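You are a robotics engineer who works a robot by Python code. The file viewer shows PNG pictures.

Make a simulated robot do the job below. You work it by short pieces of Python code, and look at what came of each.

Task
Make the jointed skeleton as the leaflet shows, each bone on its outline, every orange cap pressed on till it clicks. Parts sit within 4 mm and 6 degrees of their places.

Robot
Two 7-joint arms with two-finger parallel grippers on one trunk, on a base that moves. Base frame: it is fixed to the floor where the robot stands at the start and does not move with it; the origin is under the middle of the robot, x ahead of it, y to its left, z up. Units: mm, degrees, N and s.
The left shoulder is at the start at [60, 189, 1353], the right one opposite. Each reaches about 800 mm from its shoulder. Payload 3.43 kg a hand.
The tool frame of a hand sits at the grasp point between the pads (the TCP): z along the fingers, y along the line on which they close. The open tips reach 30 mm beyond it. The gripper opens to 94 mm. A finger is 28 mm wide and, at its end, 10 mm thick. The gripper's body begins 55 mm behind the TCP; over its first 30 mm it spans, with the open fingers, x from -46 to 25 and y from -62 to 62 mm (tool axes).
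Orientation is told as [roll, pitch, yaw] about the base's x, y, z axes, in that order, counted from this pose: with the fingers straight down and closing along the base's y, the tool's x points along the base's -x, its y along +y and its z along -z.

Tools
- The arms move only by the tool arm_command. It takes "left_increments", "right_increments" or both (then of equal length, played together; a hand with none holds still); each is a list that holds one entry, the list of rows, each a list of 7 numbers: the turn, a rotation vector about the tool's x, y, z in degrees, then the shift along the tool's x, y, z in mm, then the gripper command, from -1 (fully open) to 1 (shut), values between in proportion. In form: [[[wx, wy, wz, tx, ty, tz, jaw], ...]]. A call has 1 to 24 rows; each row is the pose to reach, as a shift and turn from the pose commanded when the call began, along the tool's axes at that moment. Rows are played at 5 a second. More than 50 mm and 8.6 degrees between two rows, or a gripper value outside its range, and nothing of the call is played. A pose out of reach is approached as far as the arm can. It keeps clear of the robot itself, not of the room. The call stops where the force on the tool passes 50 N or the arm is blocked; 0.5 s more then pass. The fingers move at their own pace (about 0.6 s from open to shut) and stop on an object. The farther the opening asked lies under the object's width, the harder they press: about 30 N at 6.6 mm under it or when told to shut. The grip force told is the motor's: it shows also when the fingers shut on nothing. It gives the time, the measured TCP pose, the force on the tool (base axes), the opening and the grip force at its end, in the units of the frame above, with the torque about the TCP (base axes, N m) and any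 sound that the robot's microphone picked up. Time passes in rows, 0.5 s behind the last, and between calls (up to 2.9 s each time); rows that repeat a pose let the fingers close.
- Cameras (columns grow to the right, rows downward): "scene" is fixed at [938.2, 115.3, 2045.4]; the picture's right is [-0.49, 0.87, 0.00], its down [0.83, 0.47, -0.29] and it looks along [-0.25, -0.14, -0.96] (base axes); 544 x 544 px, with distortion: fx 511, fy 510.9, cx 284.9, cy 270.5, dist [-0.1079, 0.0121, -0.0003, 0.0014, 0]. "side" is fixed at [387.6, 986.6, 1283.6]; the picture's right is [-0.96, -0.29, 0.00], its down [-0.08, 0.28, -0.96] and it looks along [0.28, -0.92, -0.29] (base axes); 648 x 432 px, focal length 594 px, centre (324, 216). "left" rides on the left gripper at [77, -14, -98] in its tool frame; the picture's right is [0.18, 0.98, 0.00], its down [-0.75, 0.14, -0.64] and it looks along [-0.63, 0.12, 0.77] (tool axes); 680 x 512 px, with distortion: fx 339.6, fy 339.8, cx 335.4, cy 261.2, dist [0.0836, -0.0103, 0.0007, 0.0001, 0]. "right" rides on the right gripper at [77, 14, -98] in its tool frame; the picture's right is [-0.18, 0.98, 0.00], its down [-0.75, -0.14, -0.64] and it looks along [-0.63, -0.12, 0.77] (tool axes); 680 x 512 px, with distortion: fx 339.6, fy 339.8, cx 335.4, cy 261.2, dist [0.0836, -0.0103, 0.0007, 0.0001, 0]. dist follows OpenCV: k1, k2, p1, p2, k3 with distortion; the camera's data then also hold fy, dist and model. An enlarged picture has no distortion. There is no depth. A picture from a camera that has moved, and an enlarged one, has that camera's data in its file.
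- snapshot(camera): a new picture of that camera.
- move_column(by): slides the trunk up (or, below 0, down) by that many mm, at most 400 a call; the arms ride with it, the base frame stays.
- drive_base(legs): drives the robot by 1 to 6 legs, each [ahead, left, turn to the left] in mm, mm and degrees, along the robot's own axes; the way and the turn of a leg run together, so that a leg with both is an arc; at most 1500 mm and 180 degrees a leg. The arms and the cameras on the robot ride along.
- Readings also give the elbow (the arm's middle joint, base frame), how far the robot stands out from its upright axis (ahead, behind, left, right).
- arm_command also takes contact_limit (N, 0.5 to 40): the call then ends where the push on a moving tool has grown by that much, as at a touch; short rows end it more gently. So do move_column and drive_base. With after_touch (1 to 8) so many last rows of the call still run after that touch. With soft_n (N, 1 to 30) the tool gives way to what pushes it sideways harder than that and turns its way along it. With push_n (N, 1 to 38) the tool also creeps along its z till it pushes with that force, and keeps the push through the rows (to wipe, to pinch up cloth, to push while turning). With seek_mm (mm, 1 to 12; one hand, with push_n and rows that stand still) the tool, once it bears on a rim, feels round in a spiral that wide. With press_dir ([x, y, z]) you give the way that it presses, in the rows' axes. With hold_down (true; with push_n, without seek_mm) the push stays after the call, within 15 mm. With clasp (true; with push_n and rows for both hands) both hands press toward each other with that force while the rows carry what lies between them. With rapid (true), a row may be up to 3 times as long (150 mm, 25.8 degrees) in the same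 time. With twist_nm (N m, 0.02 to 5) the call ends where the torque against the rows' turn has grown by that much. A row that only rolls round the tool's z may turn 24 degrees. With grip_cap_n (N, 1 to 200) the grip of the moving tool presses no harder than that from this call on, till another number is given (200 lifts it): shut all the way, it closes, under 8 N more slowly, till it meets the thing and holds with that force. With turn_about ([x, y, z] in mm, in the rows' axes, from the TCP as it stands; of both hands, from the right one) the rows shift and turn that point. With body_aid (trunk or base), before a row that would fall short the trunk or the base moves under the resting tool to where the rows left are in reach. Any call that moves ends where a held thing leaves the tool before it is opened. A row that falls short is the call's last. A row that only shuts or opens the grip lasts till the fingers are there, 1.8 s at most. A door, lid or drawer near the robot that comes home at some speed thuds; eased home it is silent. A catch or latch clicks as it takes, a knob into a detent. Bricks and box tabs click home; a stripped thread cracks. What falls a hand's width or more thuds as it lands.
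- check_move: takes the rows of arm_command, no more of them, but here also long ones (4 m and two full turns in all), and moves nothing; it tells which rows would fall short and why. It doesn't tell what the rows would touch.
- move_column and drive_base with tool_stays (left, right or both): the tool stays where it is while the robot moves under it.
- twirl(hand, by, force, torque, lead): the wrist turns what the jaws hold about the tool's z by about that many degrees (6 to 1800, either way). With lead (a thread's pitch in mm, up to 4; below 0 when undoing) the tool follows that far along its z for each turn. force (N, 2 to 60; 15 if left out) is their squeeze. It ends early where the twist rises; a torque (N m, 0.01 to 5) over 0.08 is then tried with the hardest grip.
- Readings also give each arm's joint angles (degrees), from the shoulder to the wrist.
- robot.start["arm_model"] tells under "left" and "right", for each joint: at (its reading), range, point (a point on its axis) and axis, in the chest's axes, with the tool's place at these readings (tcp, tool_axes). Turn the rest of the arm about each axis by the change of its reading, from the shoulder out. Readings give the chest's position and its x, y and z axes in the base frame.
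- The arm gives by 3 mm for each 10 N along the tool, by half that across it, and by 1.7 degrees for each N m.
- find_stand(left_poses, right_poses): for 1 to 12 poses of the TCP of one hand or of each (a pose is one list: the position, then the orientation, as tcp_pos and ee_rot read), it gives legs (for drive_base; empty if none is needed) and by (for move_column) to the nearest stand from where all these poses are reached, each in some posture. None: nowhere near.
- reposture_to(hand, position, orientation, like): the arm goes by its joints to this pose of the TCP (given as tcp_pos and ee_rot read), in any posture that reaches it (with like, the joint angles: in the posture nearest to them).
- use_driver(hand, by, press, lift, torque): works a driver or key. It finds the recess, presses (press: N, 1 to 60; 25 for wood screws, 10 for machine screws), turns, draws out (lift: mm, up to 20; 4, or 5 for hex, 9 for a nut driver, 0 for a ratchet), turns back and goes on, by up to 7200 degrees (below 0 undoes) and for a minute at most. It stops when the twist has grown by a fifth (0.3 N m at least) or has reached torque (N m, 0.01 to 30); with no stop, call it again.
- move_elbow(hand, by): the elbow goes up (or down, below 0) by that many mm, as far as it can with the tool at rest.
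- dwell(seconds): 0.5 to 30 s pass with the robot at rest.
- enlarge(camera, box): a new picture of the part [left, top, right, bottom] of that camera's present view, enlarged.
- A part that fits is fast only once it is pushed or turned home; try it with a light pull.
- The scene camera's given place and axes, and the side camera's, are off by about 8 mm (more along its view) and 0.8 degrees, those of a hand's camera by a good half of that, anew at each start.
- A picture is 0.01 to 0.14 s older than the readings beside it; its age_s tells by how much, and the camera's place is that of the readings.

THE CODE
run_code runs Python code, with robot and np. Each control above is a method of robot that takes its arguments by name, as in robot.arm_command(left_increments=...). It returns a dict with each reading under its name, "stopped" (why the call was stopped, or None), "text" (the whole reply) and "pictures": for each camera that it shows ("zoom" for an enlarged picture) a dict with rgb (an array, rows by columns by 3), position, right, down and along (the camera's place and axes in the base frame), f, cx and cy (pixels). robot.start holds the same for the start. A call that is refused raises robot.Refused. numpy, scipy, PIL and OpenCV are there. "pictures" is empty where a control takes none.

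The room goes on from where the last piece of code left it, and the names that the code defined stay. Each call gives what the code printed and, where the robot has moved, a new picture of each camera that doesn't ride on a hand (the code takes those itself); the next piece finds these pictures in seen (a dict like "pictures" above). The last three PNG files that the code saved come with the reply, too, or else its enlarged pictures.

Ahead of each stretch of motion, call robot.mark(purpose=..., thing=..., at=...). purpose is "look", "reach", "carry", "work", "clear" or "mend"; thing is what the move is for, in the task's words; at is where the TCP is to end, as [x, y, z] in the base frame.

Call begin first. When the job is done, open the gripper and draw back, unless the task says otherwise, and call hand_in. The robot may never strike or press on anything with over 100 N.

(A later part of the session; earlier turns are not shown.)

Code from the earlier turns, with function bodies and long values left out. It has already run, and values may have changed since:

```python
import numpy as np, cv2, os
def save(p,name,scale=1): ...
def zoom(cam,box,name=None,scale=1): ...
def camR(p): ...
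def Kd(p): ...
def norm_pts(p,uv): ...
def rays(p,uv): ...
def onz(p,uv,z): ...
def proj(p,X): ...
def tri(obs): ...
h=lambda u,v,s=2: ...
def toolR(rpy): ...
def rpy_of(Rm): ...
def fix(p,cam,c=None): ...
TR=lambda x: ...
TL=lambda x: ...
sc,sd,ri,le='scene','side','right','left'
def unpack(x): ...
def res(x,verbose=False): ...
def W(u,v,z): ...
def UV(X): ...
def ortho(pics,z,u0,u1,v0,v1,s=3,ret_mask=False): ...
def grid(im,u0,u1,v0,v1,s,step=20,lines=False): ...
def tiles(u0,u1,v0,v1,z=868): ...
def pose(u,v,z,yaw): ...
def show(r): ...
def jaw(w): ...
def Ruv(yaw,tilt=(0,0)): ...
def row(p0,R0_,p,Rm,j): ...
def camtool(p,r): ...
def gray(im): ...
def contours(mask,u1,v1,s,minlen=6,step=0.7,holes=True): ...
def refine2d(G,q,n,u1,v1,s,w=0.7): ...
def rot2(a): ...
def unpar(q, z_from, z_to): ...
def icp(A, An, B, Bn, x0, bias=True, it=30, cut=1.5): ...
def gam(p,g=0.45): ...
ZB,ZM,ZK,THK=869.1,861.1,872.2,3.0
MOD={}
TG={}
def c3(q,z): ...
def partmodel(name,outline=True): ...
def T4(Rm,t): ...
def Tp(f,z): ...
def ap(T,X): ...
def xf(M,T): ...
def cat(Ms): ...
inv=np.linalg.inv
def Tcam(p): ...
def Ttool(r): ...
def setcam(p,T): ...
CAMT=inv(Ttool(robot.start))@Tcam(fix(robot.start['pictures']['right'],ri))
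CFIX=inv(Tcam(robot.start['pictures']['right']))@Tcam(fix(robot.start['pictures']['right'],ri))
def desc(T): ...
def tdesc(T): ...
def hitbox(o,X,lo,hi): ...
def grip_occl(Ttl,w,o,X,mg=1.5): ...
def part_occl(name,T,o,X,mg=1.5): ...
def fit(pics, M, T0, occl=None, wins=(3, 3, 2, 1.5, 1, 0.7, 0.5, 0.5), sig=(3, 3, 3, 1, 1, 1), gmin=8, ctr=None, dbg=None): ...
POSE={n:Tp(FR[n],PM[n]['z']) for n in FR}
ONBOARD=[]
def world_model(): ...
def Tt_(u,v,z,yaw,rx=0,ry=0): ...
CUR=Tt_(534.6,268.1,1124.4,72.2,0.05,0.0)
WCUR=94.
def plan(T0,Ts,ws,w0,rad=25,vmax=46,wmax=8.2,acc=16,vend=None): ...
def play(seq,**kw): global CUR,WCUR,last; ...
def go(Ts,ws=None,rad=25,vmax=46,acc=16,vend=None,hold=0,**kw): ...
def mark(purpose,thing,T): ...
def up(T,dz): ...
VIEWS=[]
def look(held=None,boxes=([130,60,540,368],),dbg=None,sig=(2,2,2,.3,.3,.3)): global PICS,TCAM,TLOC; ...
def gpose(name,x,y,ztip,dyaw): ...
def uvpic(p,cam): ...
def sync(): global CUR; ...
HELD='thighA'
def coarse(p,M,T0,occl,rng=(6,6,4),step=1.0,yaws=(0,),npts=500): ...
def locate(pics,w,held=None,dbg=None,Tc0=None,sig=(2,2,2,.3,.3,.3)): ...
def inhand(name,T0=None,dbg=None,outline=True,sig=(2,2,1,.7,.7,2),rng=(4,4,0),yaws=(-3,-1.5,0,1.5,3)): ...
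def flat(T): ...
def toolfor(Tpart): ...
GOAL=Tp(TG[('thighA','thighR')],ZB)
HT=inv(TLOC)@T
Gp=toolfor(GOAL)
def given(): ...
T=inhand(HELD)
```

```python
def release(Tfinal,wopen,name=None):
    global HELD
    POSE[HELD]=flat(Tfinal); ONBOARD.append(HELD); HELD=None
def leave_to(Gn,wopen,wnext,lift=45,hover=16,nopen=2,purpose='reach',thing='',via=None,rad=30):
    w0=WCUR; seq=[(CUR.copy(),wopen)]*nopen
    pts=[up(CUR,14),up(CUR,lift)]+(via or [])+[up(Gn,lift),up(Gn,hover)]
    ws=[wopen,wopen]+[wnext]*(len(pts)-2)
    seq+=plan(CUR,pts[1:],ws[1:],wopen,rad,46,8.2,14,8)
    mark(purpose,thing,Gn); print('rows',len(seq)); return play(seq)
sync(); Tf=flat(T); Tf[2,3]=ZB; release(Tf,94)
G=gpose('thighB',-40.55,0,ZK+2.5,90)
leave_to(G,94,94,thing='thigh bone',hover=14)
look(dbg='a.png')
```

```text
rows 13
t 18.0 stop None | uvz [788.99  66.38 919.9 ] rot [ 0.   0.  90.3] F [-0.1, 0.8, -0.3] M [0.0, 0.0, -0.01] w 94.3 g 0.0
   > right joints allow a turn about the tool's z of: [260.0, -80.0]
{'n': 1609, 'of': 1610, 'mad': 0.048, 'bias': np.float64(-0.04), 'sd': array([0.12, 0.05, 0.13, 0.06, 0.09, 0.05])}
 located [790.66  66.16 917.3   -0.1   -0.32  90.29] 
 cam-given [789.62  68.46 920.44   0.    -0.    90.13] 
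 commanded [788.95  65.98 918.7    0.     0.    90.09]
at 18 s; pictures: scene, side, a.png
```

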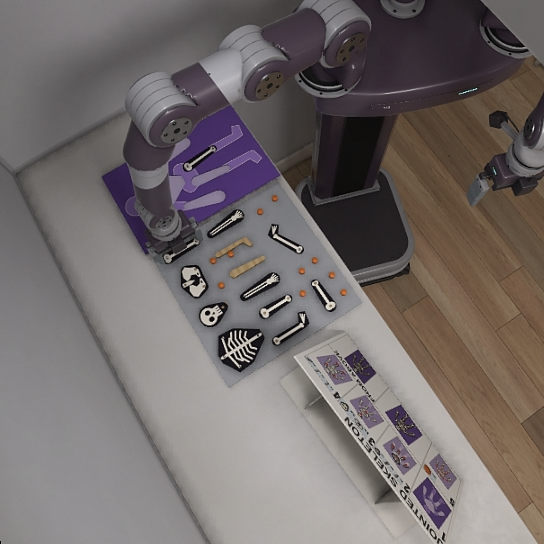

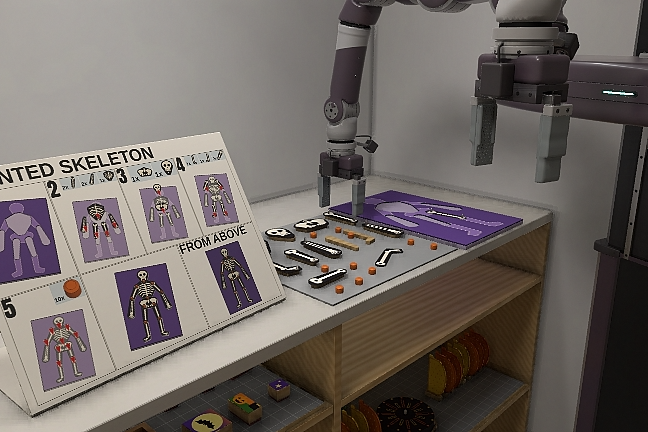

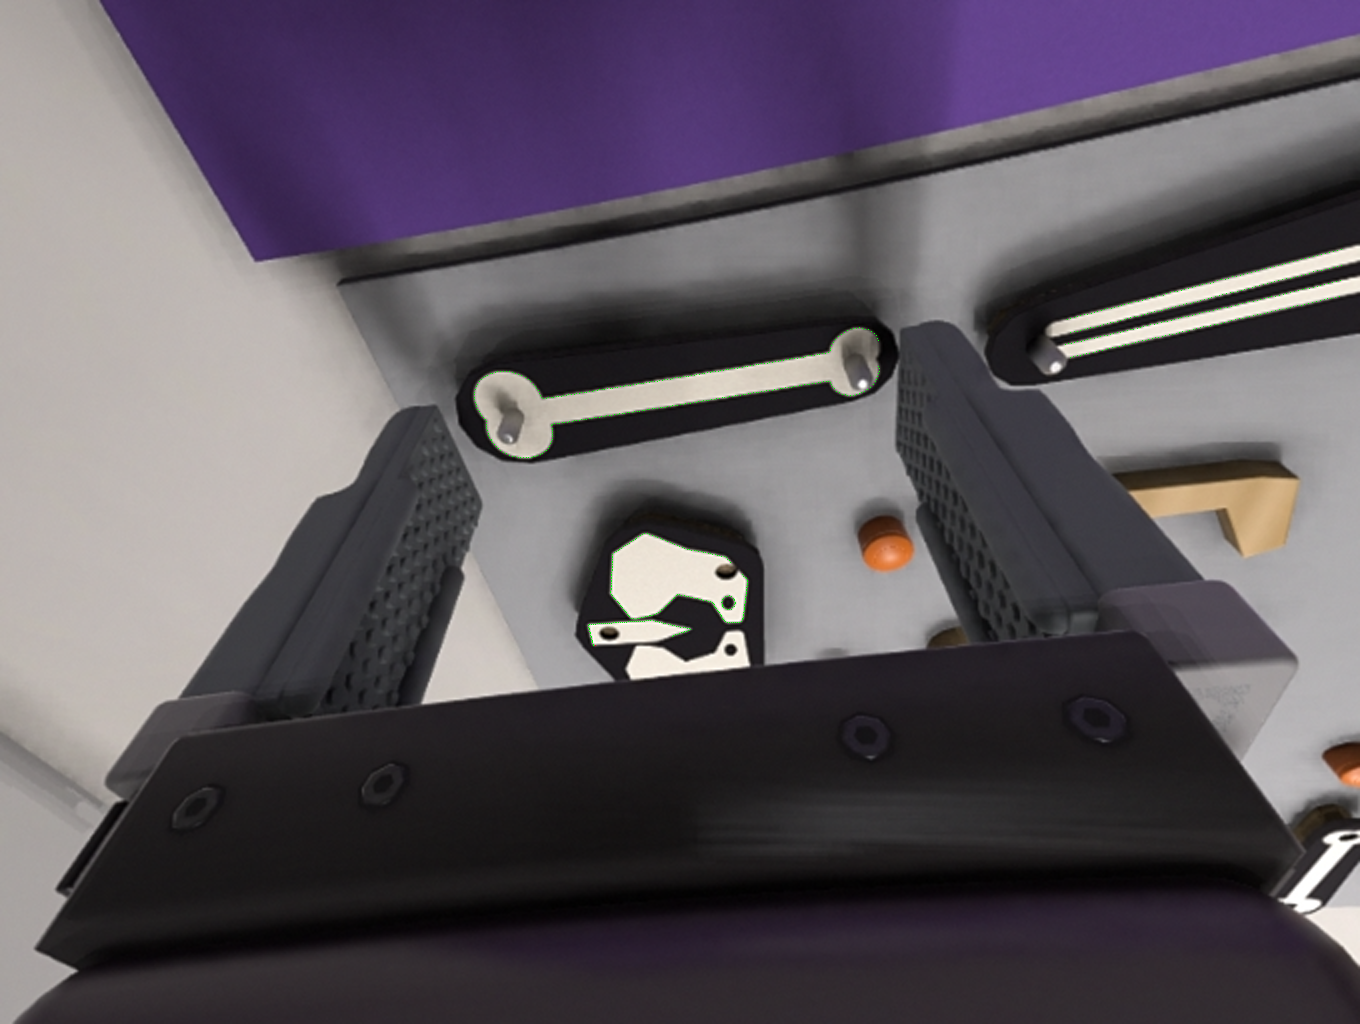

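```python
P0S=fix(robot.start['pictures']['scene'],sc)
def scene_zoom(u,v,z=870,half=45):
    c=proj(P0S,W(u,v,z))[0]; return uvpic(zoom('scene',[float(c[0]-half),float(c[1]-half),float(c[0]+half),float(c[1]+half)]),sc)
def scene_fit(name,update=True,dbg=None,rng=(2,2,0)):
    M=partmodel(name,False); c=ap(POSE[name],M['Q']).mean(0); p=scene_zoom(*c)
    def oc(o,X):
        hit=np.zeros(len(X),bool)
        for n in ONBOARD:
            if n!=name and POSE[n][2,3]>POSE[name][2,3]+1: hit|=part_occl(n,POSE[n],o,X,1.5)
        return hit
    T=coarse(p,M,POSE[name],oc,rng,.7,(-2,-1,0,1,2))
    T,info=fit([p],M,T,oc,wins=(1.5,1,.7,.5,.5),sig=(2,2,.001,.001,.001,2),dbg=dbg,gmin=25)
    print('scene',name,desc(T),'was',desc(POSE[name]),info['n'],info['of'],info['mad'])
    if update: POSE[name]=flat(T)
    return p
p=scene_fit('thighA'); save(p,'a.png',1.5)
def grasp(name,G,ws,acc=8):
    global HELD,HT
    sync(); seq=plan(CUR,[G],[WCUR],WCUR,acc=acc)+[(G,w) for w in ws]
    play(seq); HELD=name; HT=inv(G)@POSE[name]
    look(HT); T=inhand(name,POSE[name]); HT=inv(TLOC)@T; return T
T=grasp('thighB',G,[88,83,80,80]); save(PICS[1],'b.png',1.5)
```

```text
scene thighA [ 666.52 -125.46  869.1     0.      0.      7.13] was [ 666.49 -125.51  869.1     0.      0.      7.18] 346 346 0.027
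t 20.1 stop None | uvz [786.38  65.33 908.1 ] rot [ 0.1  0.1 89.8] F [-0.6, 0.3, 0.0] M [-0.03, -0.06, -0.03] w 84.3 g 19.3
   > right joints allow a turn about the tool's z of: [260.0, -80.0]
{'n': 538, 'of': 549, 'mad': 0.043, 'bias': np.float64(-0.03), 'sd': array([0.26, 0.37, 0.5 , 0.19, 0.19, 0.12])}
 located [788.44  65.69 905.43   0.02  -0.11  89.93] 
 cam-given [786.37  67.4  909.16   0.13   0.03  89.71] 
 commanded [788.95  65.98 904.7    0.     0.    90.09]
thighB {'n': 877, 'of': 1092, 'mad': 0.042, 'bias': np.float64(-0.04), 'sd': array([0.09, 0.16, 0.26, 0.23, 0.41, 0.25])} 
 world [828.91  65.88 872.21  -0.26   0.05   0.03] in tool [ -0.18 -40.48  33.2    0.37   0.03  89.9 ]
at 20 s; pictures: scene, side, a.png, b.png
```

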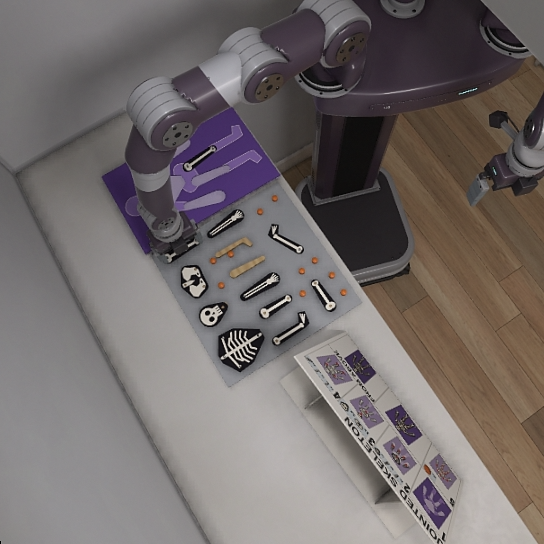

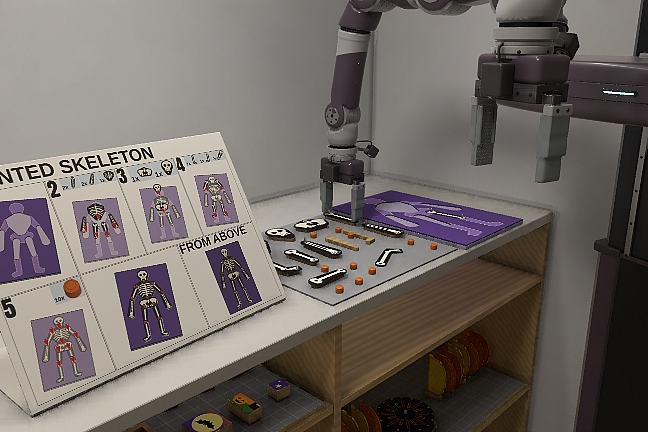

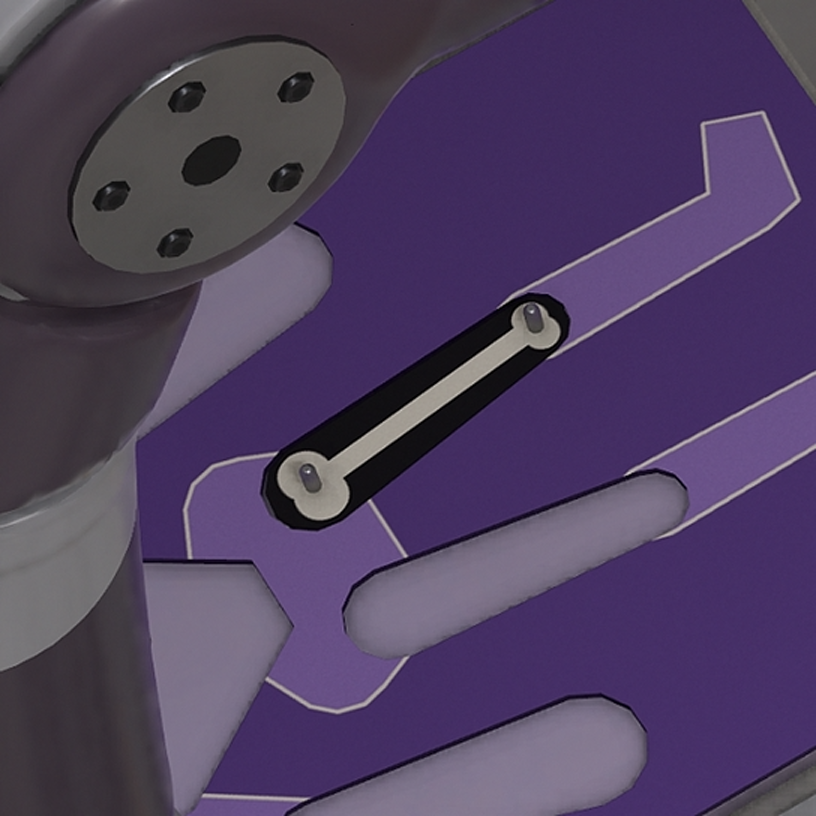

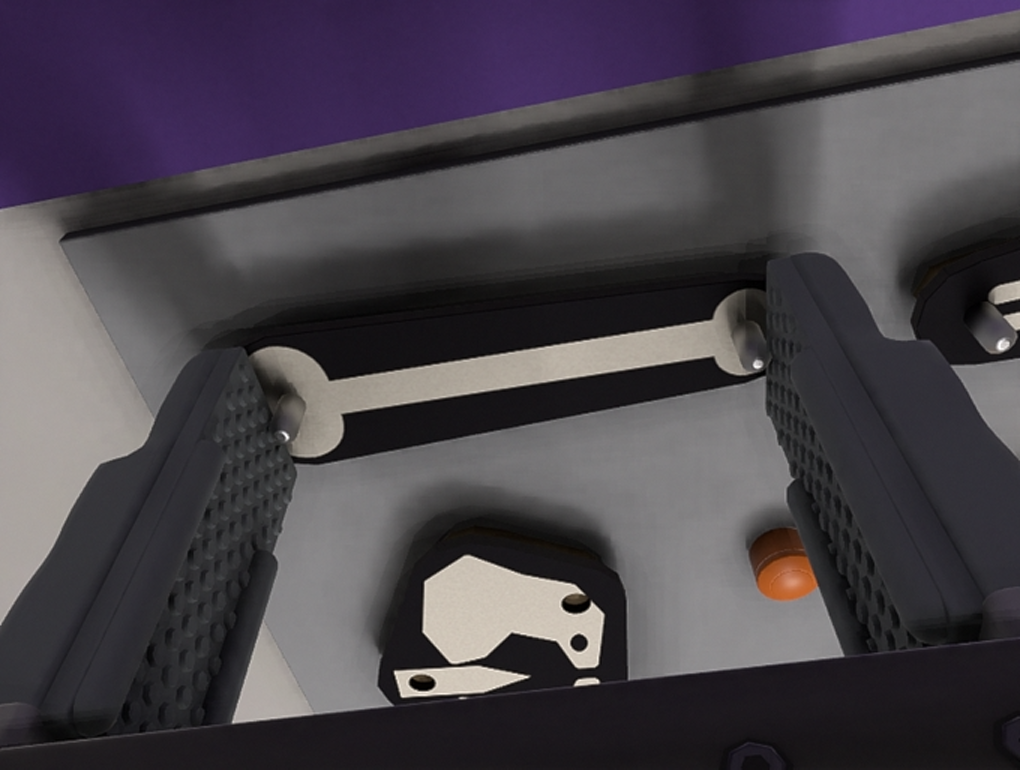

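```python
def carry(GOAL,thing,hover=6.5,lift=40,via=None):
    global Gp,T,HT
    sync(); Gp=toolfor(GOAL); mark('carry',thing,Gp)
    go([up(CUR,lift)]+(via or [])+[up(Gp,lift+3),up(Gp,hover)],rad=32,vend=5)
    look(HT); T=inhand(HELD); HT=inv(TLOC)@T; print(' goal',desc(GOAL),'err',desc(T)-desc(GOAL))
GOAL=Tp(TG[('thighB','thighL')],ZB)
carry(GOAL,'thigh bone'); save(gam(PICS[1],.6),'a.png',1.5)
```

```text
rows 12
t 23.4 stop None | uvz [624.94 -72.83 911.1 ] rot [ 0.1  0.  82.8] F [0.5, 0.1, -0.4] M [0.0, 0.02, -0.03] w 84.3 g 19.2
   > right joints allow a turn about the tool's z of: [280.0, -60.0]
{'n': 2226, 'of': 2383, 'mad': 0.051, 'bias': np.float64(-0.05), 'sd': array([0.05, 0.03, 0.04, 0.03, 0.03, 0.02])}
 located [625.45 -74.12 908.98   0.13  -0.34  82.85] 
 cam-given [625.74 -71.48 912.28   0.11   0.02  82.64] 
 commanded [627.11 -73.02 908.82   0.     0.    82.82]
thighB {'n': 975, 'of': 1092, 'mad': 0.04, 'bias': np.float64(-0.04), 'sd': array([0.1 , 0.15, 0.26, 0.25, 0.42, 0.26])} 
 world [665.59 -78.79 875.66   0.1    0.22  -7.02] in tool [ -0.16 -40.48  33.23   0.24   0.09  89.86]
 goal [667.29 -77.85 869.1    0.     0.    -7.08] err [-1.71 -0.95  6.56  0.1   0.22  0.07]
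at 23 s; pictures: scene, side, a.png
```

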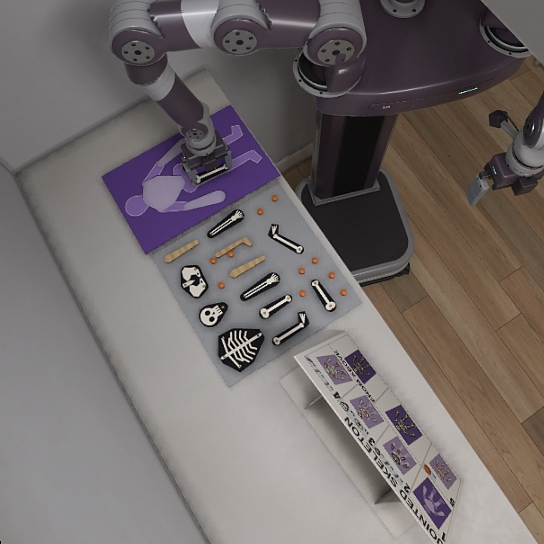

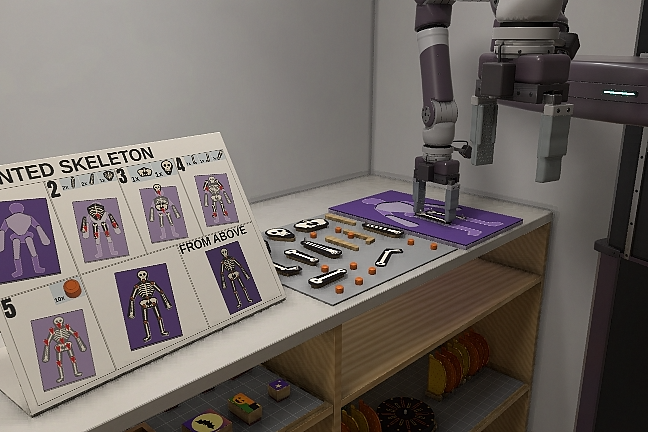

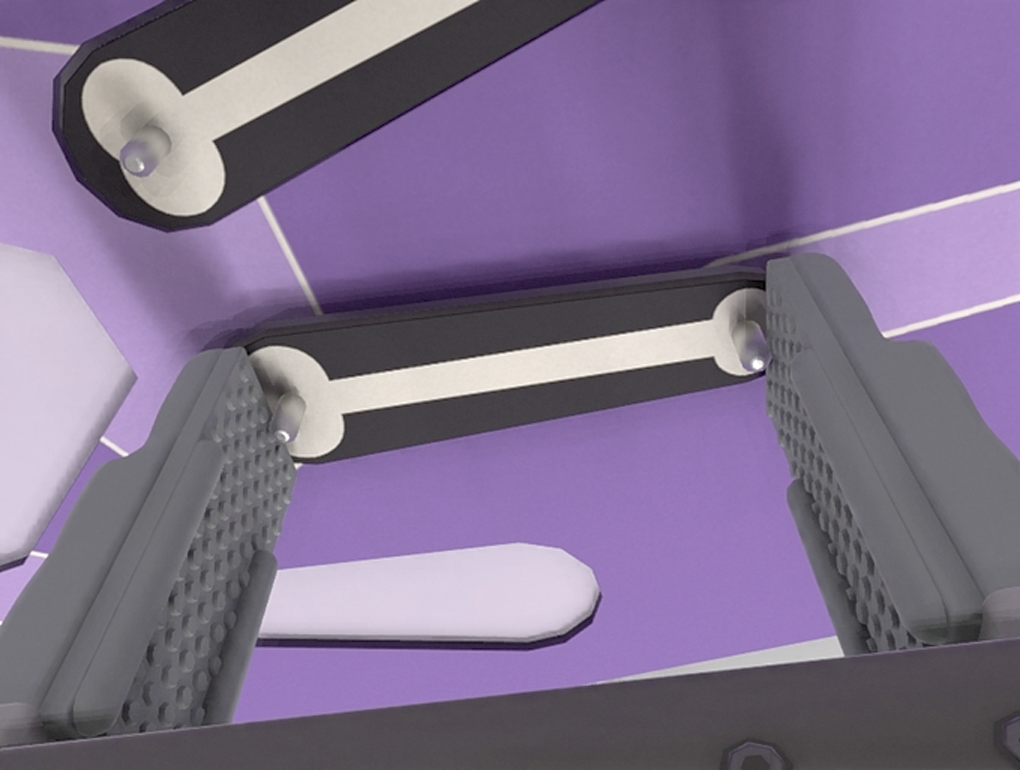

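```python
def edge_err(T,GOAL,name):
    o=c3(MOD[name]['oq'],0); d=(ap(flat(T),o)-ap(GOAL,o))[:,:2]; return np.linalg.norm(d,axis=1).max()
def trim(GOAL,dz,gain=1.0,n=2):
    global Gp,T,HT
    sync(); Gp=toolfor(GOAL); a=tdesc(CUR); b=tdesc(up(Gp,dz)); b[[0,1,5]]=a[[0,1,5]]+gain*(b-a)[[0,1,5]]
    seq=[]
    for f in ([.6,1] if n==2 else np.arange(1,n+1)/n):
        c=a+f*(b-a); seq.append((Tt_(c[0],c[1],c[2],c[5],c[3],c[4]),WCUR))
    play(seq); look(HT); T=inhand(HELD); HT=inv(TLOC)@T; print(' err',desc(T)-desc(GOAL),'worst',edge_err(T,GOAL,HELD))
def setin(GOAL,zs=(2.8,1.6,0.5,-0.5,-1.3),gain=.8,limit=4):
    global Gp,T,HT
    sync(); Gp=toolfor(GOAL); Gp[:2,3]=CUR[:2,3]+gain*(Gp[:2,3]-CUR[:2,3]); z0=CUR[2,3]-Gp[2,3]
    zs=[z0-.4]+[z for z in zs if z<z0-.8]
    play([(up(Gp,z),WCUR) for z in zs],contact_limit=limit)
    look(HT); T=inhand(HELD); print(' err',desc(T)-desc(GOAL),'worst',edge_err(T,GOAL,HELD))
trim(GOAL,4.2)
if edge_err(T,GOAL,HELD)<1.0: setin(GOAL)
save(gam(PICS[1],.6),'a.png',1.5)
```

```text
t 24.1 stop None | uvz [626.43 -71.59 909.5 ] rot [ 0.2 -0.1 82.8] F [0.2, -0.5, 0.5] M [-0.05, -0.02, 0.02] w 84.3 g 19.2
   > right joints allow a turn about the tool's z of: [280.0, -60.0]
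{'n': 2177, 'of': 2603, 'mad': 0.053, 'bias': np.float64(-0.05), 'sd': array([0.05, 0.03, 0.04, 0.03, 0.03, 0.02])}
 located [627.44 -72.   906.98   0.13  -0.35  82.87] 
 cam-given [626.71 -70.94 908.56   0.19  -0.13  82.67] 
 commanded [627.16 -73.13 906.62   0.     0.    82.78]
thighB {'n': 1052, 'of': 1092, 'mad': 0.039, 'bias': np.float64(-0.04), 'sd': array([0.1 , 0.15, 0.26, 0.26, 0.43, 0.26])} 
 world [667.59 -76.63 873.62   0.1    0.27  -6.97] in tool [ -0.18 -40.49  33.27   0.25   0.14  89.84]
 err [0.29 1.21 4.52 0.1  0.27 0.11] worst 1.273397228821392
at 24 s; pictures: scene, side, a.png
```

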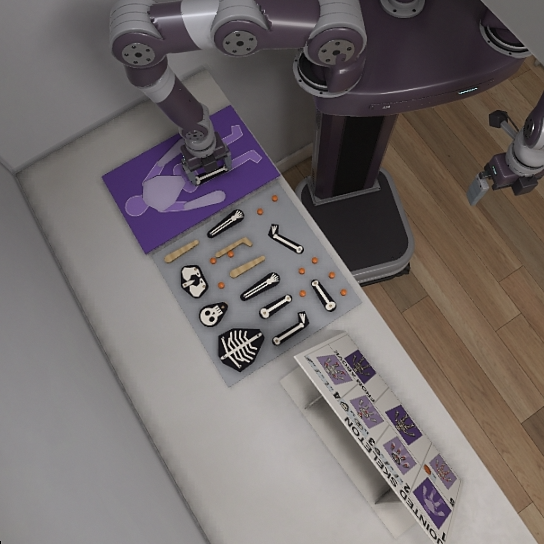

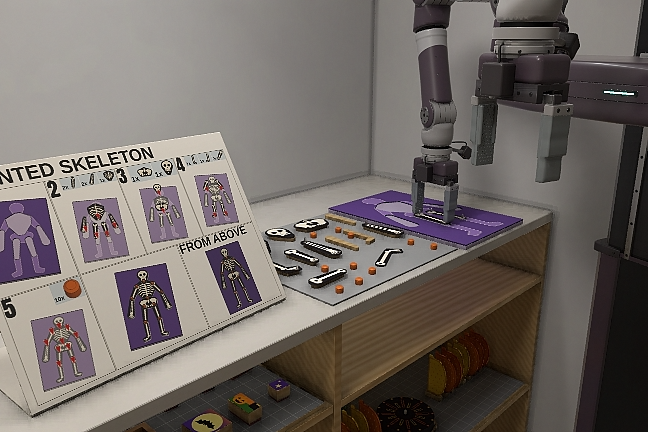

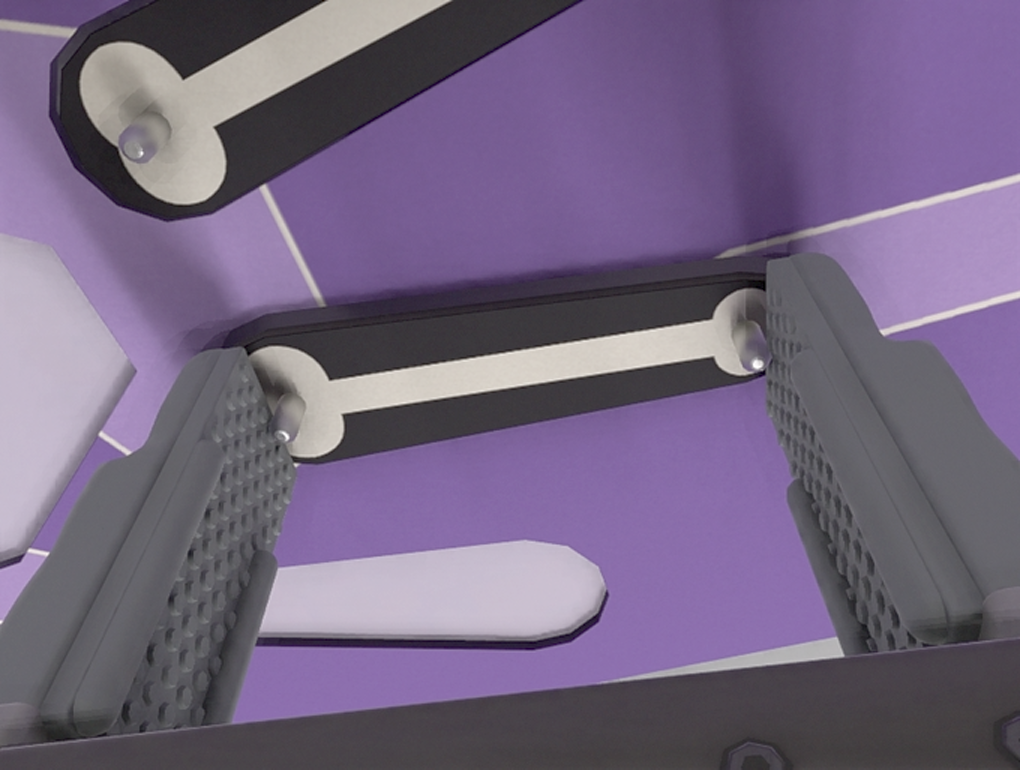

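```python
last=robot.dwell(seconds=0.5); show(last)
look(HT); T=inhand(HELD); HT=inv(TLOC)@T; print(' err',desc(T)-desc(GOAL))
```

```text
t 24.6 stop None | uvz [626.43 -71.59 909.5 ] rot [ 0.1  0.  82.8] F [-0.8, 0.9, 0.8] M [-0.01, 0.01, 0.02] w 84.3 g 19.3
{'n': 2176, 'of': 2571, 'mad': 0.051, 'bias': np.float64(-0.04), 'sd': array([0.04, 0.03, 0.05, 0.03, 0.03, 0.02])}
 located [627.56 -72.16 906.89   0.12  -0.36  82.85] 
 cam-given [626.68 -71.01 908.56   0.16  -0.12  82.65] 
 commanded [627.16 -73.13 906.62   0.     0.    82.78]
thighB {'n': 1039, 'of': 1090, 'mad': 0.039, 'bias': np.float64(-0.04), 'sd': array([0.1 , 0.15, 0.26, 0.26, 0.44, 0.26])} 
 world [667.71 -76.8  873.53   0.12   0.27  -6.98] in tool [ -0.18 -40.49  33.27   0.24   0.14  89.84]
 err [0.42 1.04 4.43 0.12 0.27 0.1 ]
at 25 s; pictures: scene, side, 118_zoom.png
```

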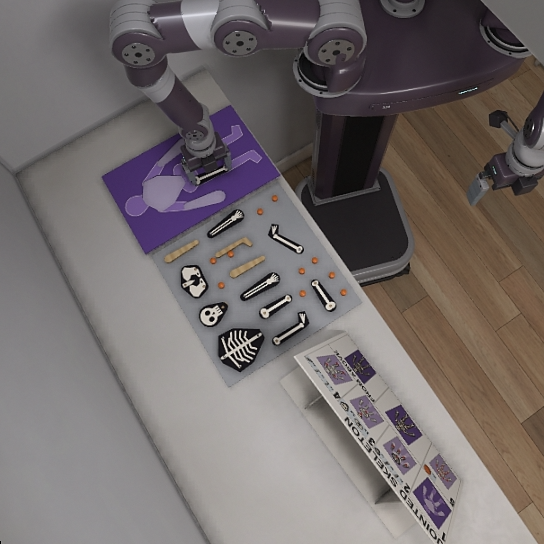

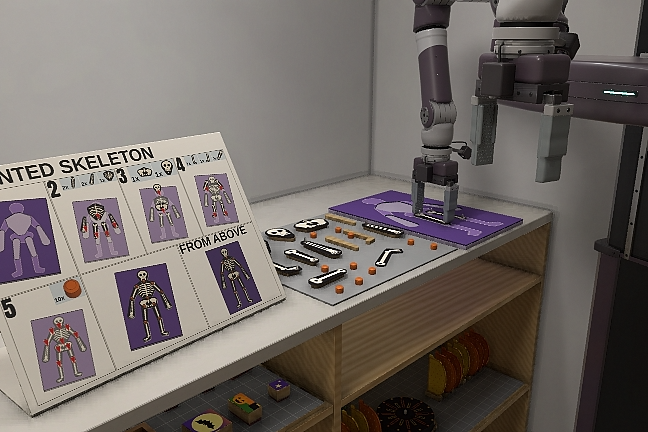

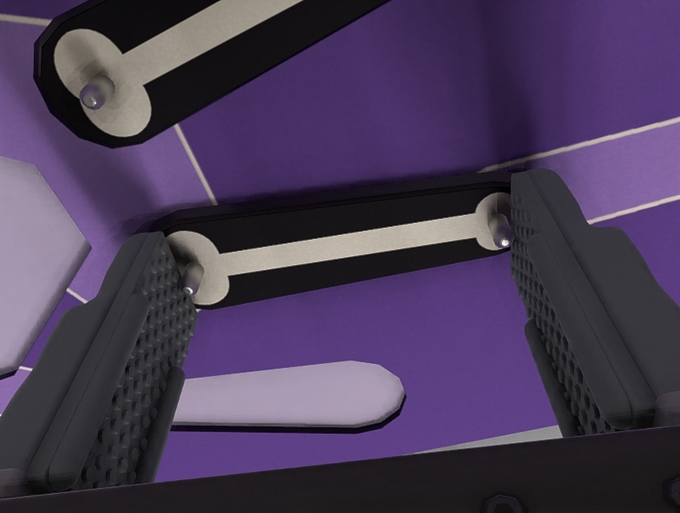

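```python
setin(GOAL,zs=(3.5,2.6,1.4,0.3,-0.6,-1.3),gain=.95); save(gam(PICS[1],.6),'a.png',1.5)
```

```text
t 26.5 stop stopped in row 7 (right hand): the force on the tool changed by as much as was asked; the commanded pose now lies on the row's line, as far along as the tool got | uvz [625.93 -71.06 905.3 ] rot [ 0.1  0.  82.8] F [-0.2, 0.5, 0.3] M [0.02, 0.0, 0.0] w 84.3 g 19.8
   > right joints allow a turn about the tool's z of: [280.0, -60.0]
   > stopped in row 7 (right hand): the force on the tool changed by as much as was asked; the commanded pose now lies on the row's line, as far along as the tool got
{'n': 1874, 'of': 2017, 'mad': 0.048, 'bias': np.float64(-0.04), 'sd': array([0.05, 0.03, 0.05, 0.04, 0.03, 0.02])}
 located [626.5  -73.18 902.49   0.14  -0.37  82.85] 
 cam-given [627.28 -70.78 905.6    0.09  -0.13  82.62] 
 commanded [627.17 -73.09 901.16   0.     0.    82.75]
thighB {'n': 573, 'of': 1082, 'mad': 0.048, 'bias': np.float64(0.01), 'sd': array([0.22, 0.34, 0.6 , 0.55, 0.42, 0.26])} 
 world [666.7  -77.16 869.57   0.22   0.11  -7.02] in tool [ -0.84 -40.46  32.83   0.15  -0.03  89.87]
 err [-0.59  0.68  0.47  0.22  0.11  0.06] worst 0.9201169888945345
at 26 s; pictures: scene, side, a.png
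```

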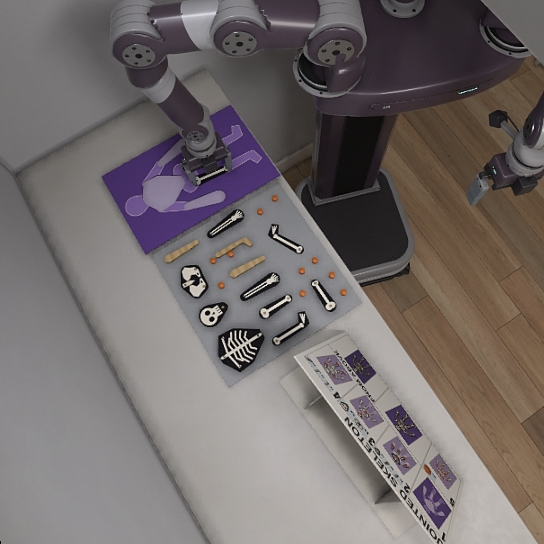

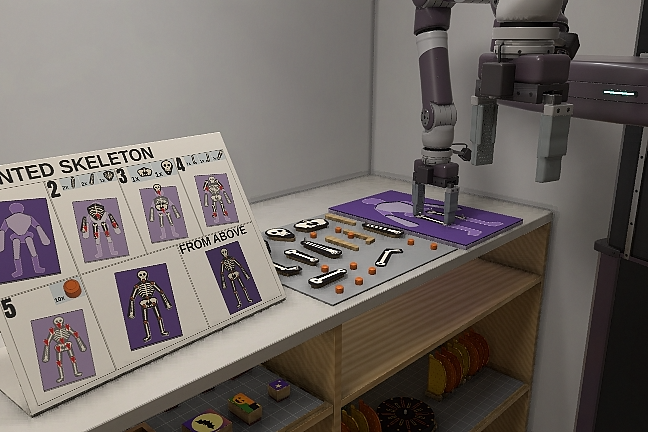

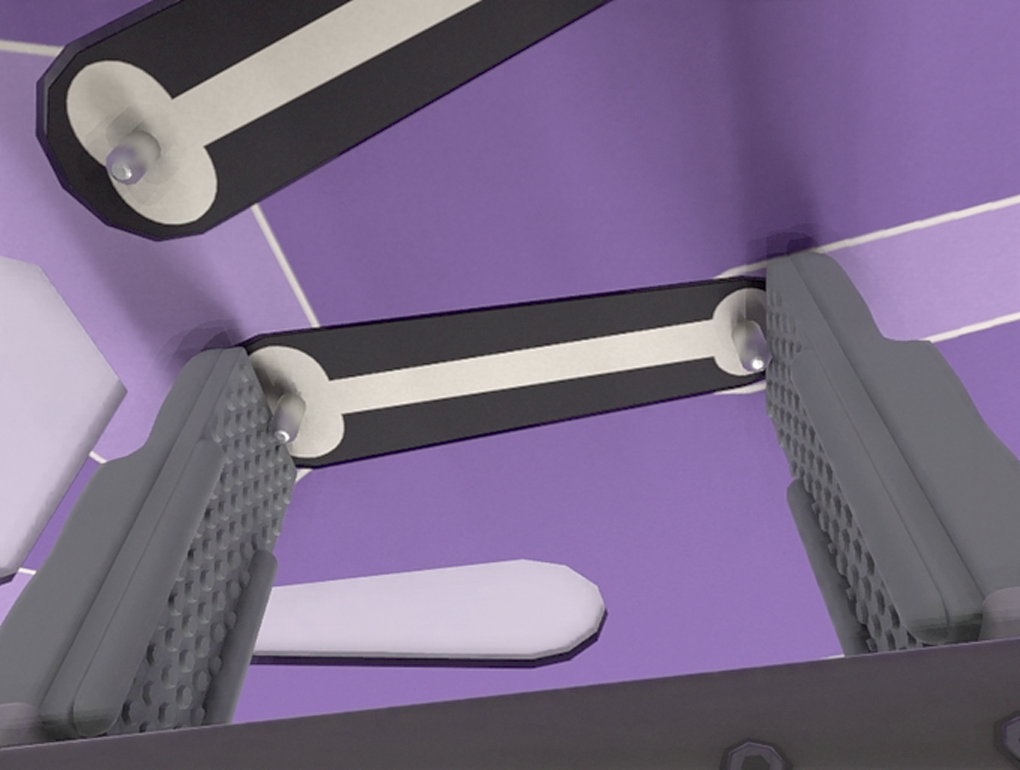

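```python
def leave_to(Gn,wopen,wnext,lift=45,hover=16,nopen=2,purpose='reach',thing='',via=None,rad=30,hold=0):
    mark('clear',THING,up(CUR,lift)); seq=[(CUR.copy(),wopen)]*nopen
    pts=[up(CUR,lift)]+(via or [])+[up(Gn,lift),up(Gn,hover)]
    ws=[wopen]+[wnext]*(len(pts)-1)
    seq+=plan(CUR,pts,ws,wopen,rad,46,8.2,14,7); seq+=[seq[-1]]*hold
    mark(purpose,thing,Gn); print('rows',len(seq)); return play(seq)
THING='thigh bone'
sync(); Tf=flat(TLOC@HT); Tf[2,3]=ZB; release(Tf,94)
G=gpose('foreB',0.27,0,ZK+1.3,90)
leave_to(G,94,26,thing='forearm bone',hover=14,lift=40)
look(dbg='a.png'); p=scene_fit('thighB'); save(p,'b.png',1.5)
```

```text
rows 12
t 30.0 stop None | uvz [708.66  69.42 919.4 ] rot [ 0.1  0.  94.9] F [-0.6, -0.3, -0.5] M [-0.02, -0.01, -0.01] w 26.2 g 0.1
   > right joints allow a turn about the tool's z of: [260.0, -80.0]
{'n': 1471, 'of': 1473, 'mad': 0.056, 'bias': np.float64(-0.04), 'sd': array([0.1 , 0.04, 0.1 , 0.07, 0.03, 0.03])}
 located [709.84  69.85 916.85   0.06  -0.29  95.05] 
 cam-given [709.25  71.87 920.2    0.     0.03  94.76] 
 commanded [709.3   69.25 917.5    0.     0.    95.02]
scene thighB [666.52 -77.91 869.1    0.    -0.    -7.09] was [666.64 -77.81 869.1    0.     0.    -6.99] 226 349 0.036
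at 30 s; pictures: scene, side, a.png, b.png
```

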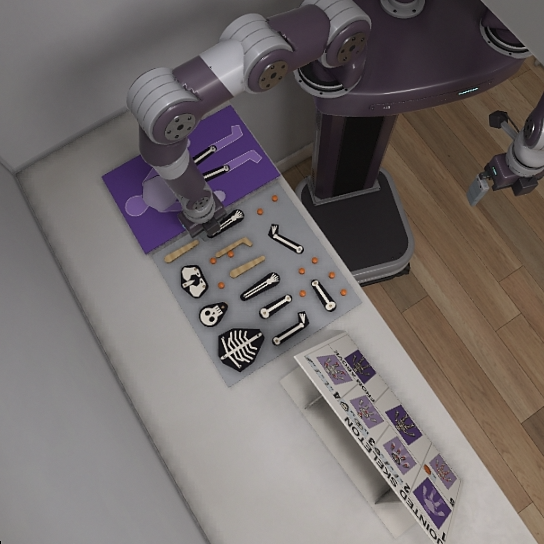

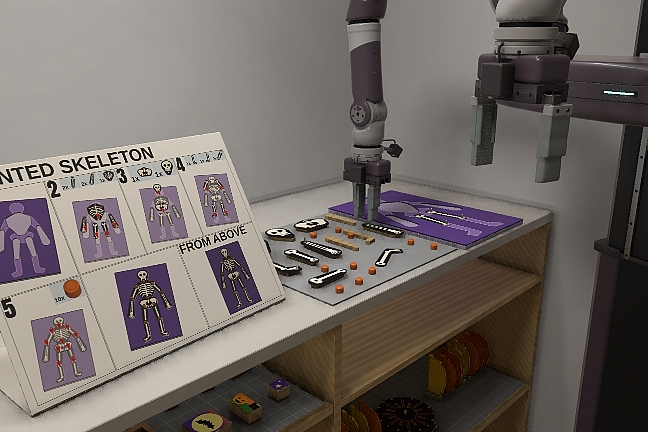

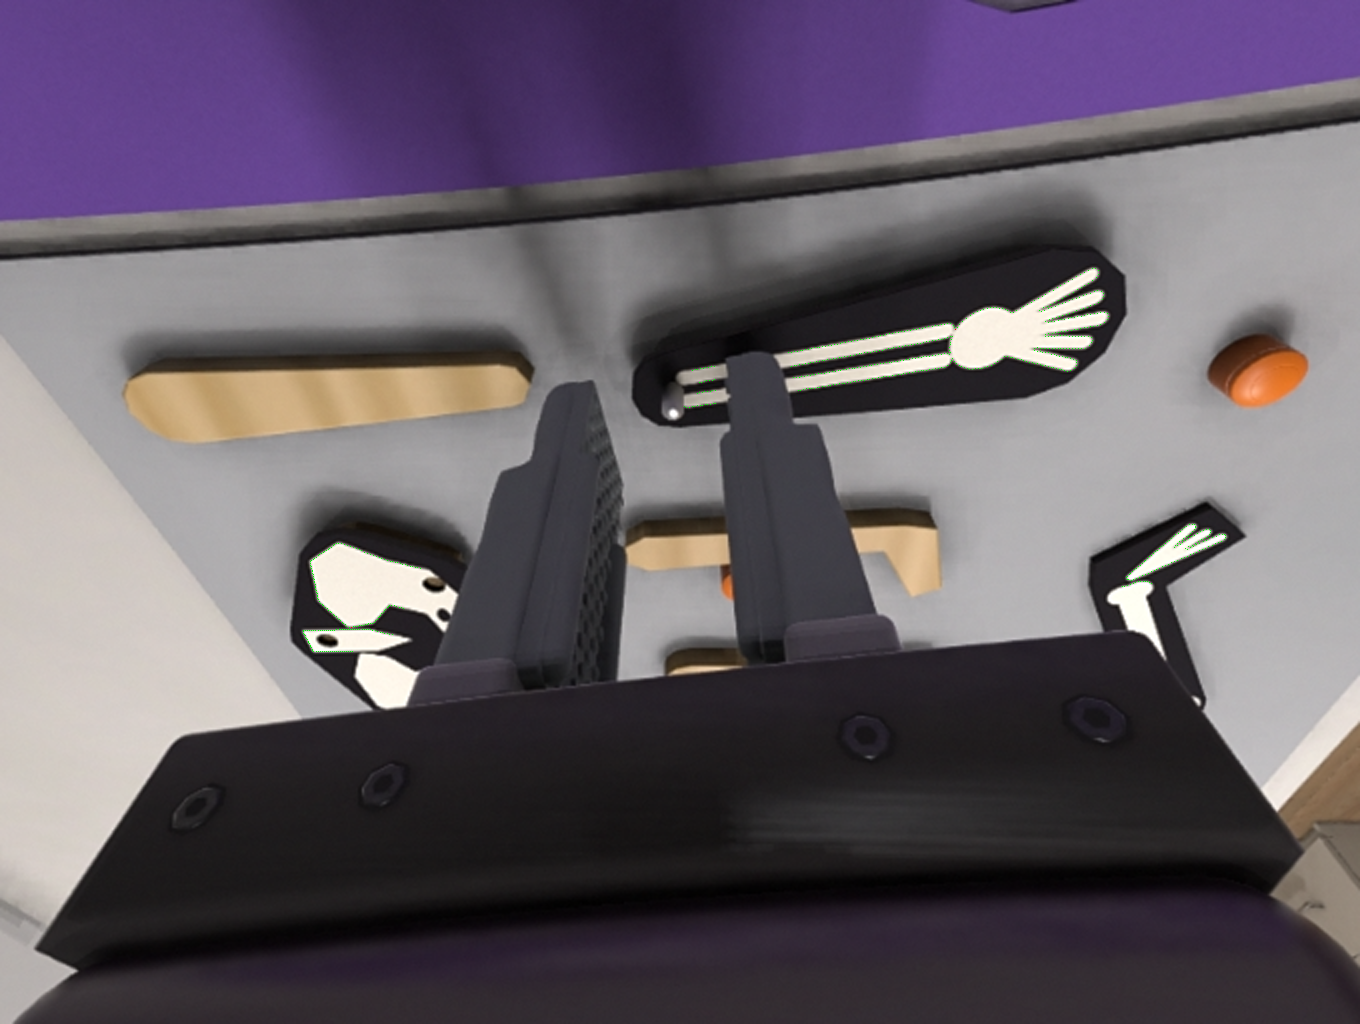

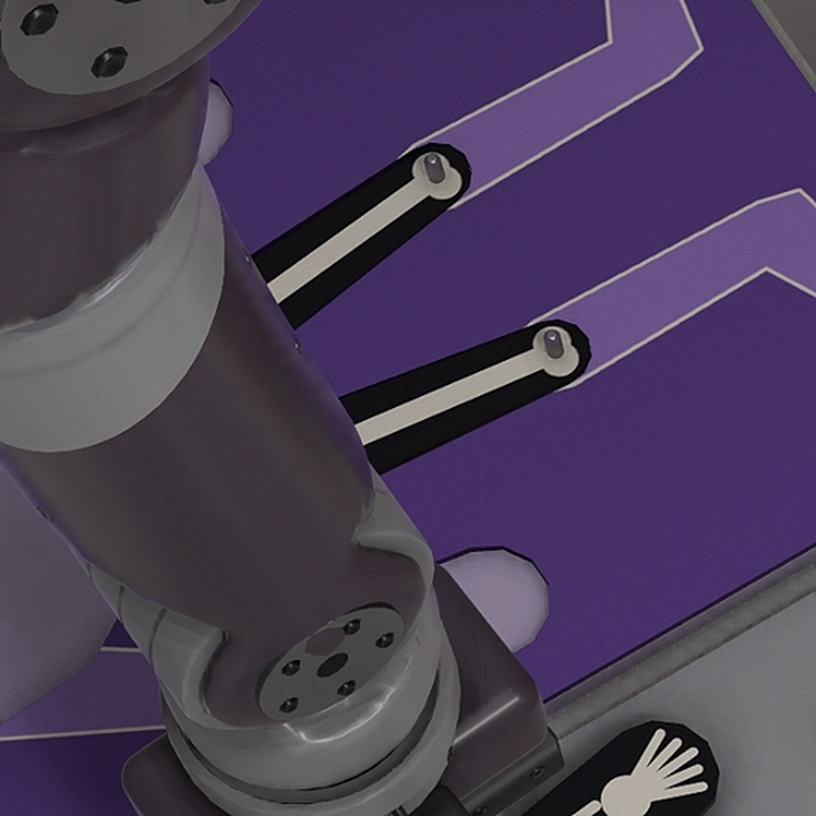

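```python
BOX=([130,60,540,368],)
def look(held=None,boxes=None,dbg=None,sig=(2,2,2,.3,.3,.3)):
    global PICS,TCAM,TLOC
    p=robot.snapshot(camera='right')['pictures']['right']; PICS=[p]+[zoom('right',b) for b in (boxes or BOX)]
    TCAM,info=locate(PICS,last['right_gripper_width'],held,dbg,sig=sig); TLOC=TCAM@inv(CAMT)
    print(' n',info['n'],info['of'],info['mad'],info['sd'][:3],'located',tdesc(TLOC),'-cmd',(tdesc(TLOC)-tdesc(CUR))[[0,1,2,5]],'-given',(tdesc(TLOC)-tdesc(Tcam(p)@CFIX@inv(CAMT)))[:3])
    VIEWS.append(dict(pics=PICS,Tc=TCAM,cur=CUR.copy(),read=Ttool(last),w=last['right_gripper_width'],held=HELD,pose=dict(POSE)))
    return TLOC
BOX=([260,60,640,346],)
G2=G.copy(); G2[0,3]+=.5
T=grasp('foreB',G2,[16,8,0,0,0]); save(PICS[1],'a.png',1.5); THING='forearm bone'
```

```text
t 32.4 stop None | uvz [710.3   70.18 907.1 ] rot [ 0.4  0.1 94.8] F [-0.1, -0.4, -0.3] M [-0.03, -0.01, 0.03] w 3.3 g 30.5
   > right joints allow a turn about the tool's z of: [260.0, -80.0]
 n 348 354 0.089 [0.42 0.17 0.27] located [710.8   69.16 904.29   0.25  -0.01  94.99] -cmd [ 1.   -0.09  0.79 -0.04] -given [ 0.88 -1.07 -3.14]
foreB {'n': 1351, 'of': 1554, 'mad': 0.042, 'bias': np.float64(-0.04), 'sd': array([0.19, 0.21, 0.36, 0.25, 0.25, 0.15])} 
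 world [710.17  69.66 872.46  -0.26  -0.09   4.93] in tool [-0.54  0.45 31.84  0.28 -0.34 90.05]
at 32 s; pictures: scene, side, a.png
```

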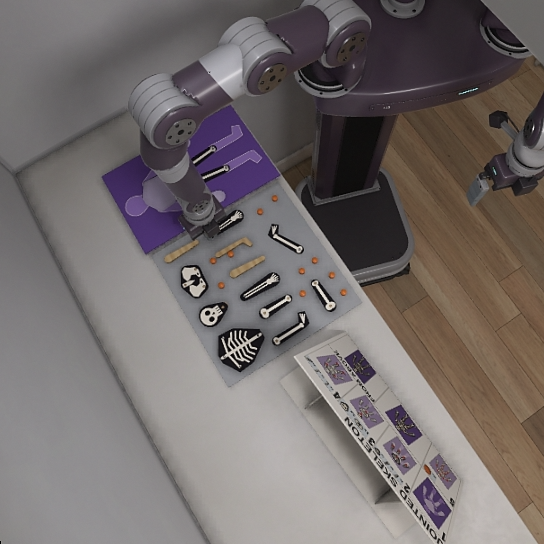

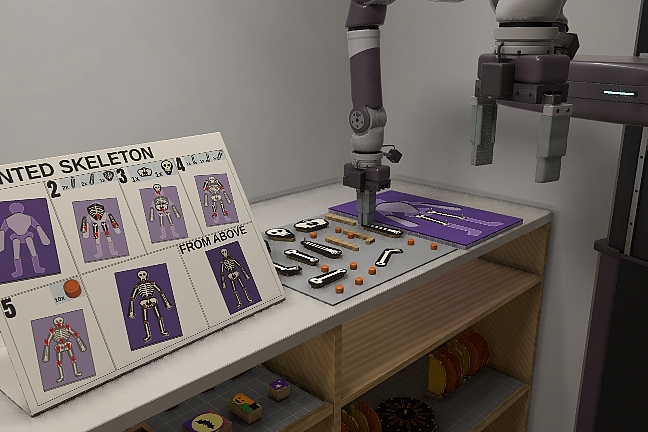

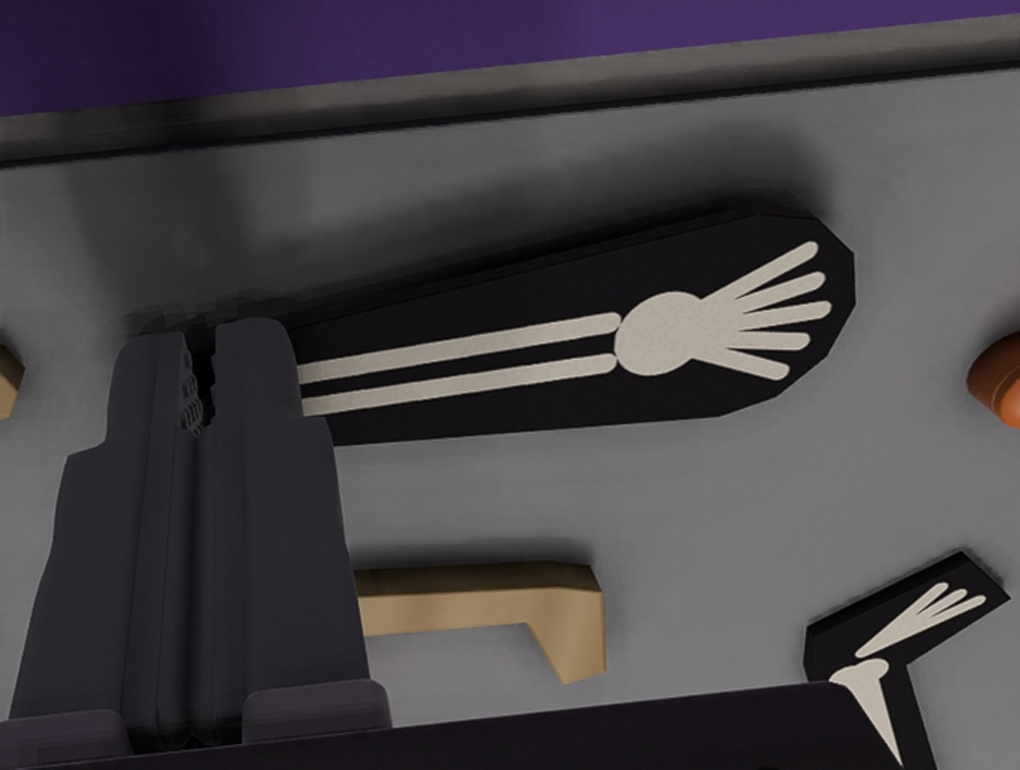

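```python
def carry(GOAL,thing,hover=6.,lift=40,via=None,outline=True):
    global Gp,T,HT,last
    sync(); Gp=toolfor(GOAL); mark('carry',thing,Gp)
    go([up(CUR,lift)]+(via or [])+[up(Gp,lift+3),up(Gp,hover)],rad=32,vend=5,hold=2)
    look(HT); T=inhand(HELD,outline=outline); HT=inv(TLOC)@T; print(' goal',desc(GOAL),'err',desc(T)-desc(GOAL),'worst',edge_err(T,GOAL,HELD))
GOAL=Tp(TG[('foreB','foreR')],ZB)
carry(GOAL,'forearm bone'); save(gam(PICS[0],.6),'a.png',2)
```

```text
rows 15
t 36.1 stop None | uvz [ 718.6  -175.48  910.4 ] rot [  0.2  -0.1 103.8] F [0.3, 0.1, 0.3] M [-0.02, -0.01, -0.02] w 3.3 g 30.4
   > right joints allow a turn about the tool's z of: [310.0, -30.0]
 n 1586 1884 0.071 [0.1  0.05 0.13] located [ 719.59 -177.22  907.61    0.29   -0.44  103.76] -cmd [-1.22 -2.56  0.67 -0.04] -given [ 1.07 -3.36 -3.76]
foreB {'n': 1367, 'of': 1554, 'mad': 0.042, 'bias': np.float64(-0.03), 'sd': array([0.23, 0.2 , 0.41, 0.26, 0.28, 0.16])} 
 world [ 718.9  -176.72  875.94    0.14    0.04   13.7 ] in tool [-0.41  0.39 31.68  0.3  -0.25 90.06]
 goal [ 720.1  -174.26  869.1     0.      0.     13.75] err [-1.21 -2.45  6.84  0.14  0.04 -0.05] worst 2.744379995734633
at 36 s; pictures: scene, side, a.png
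```

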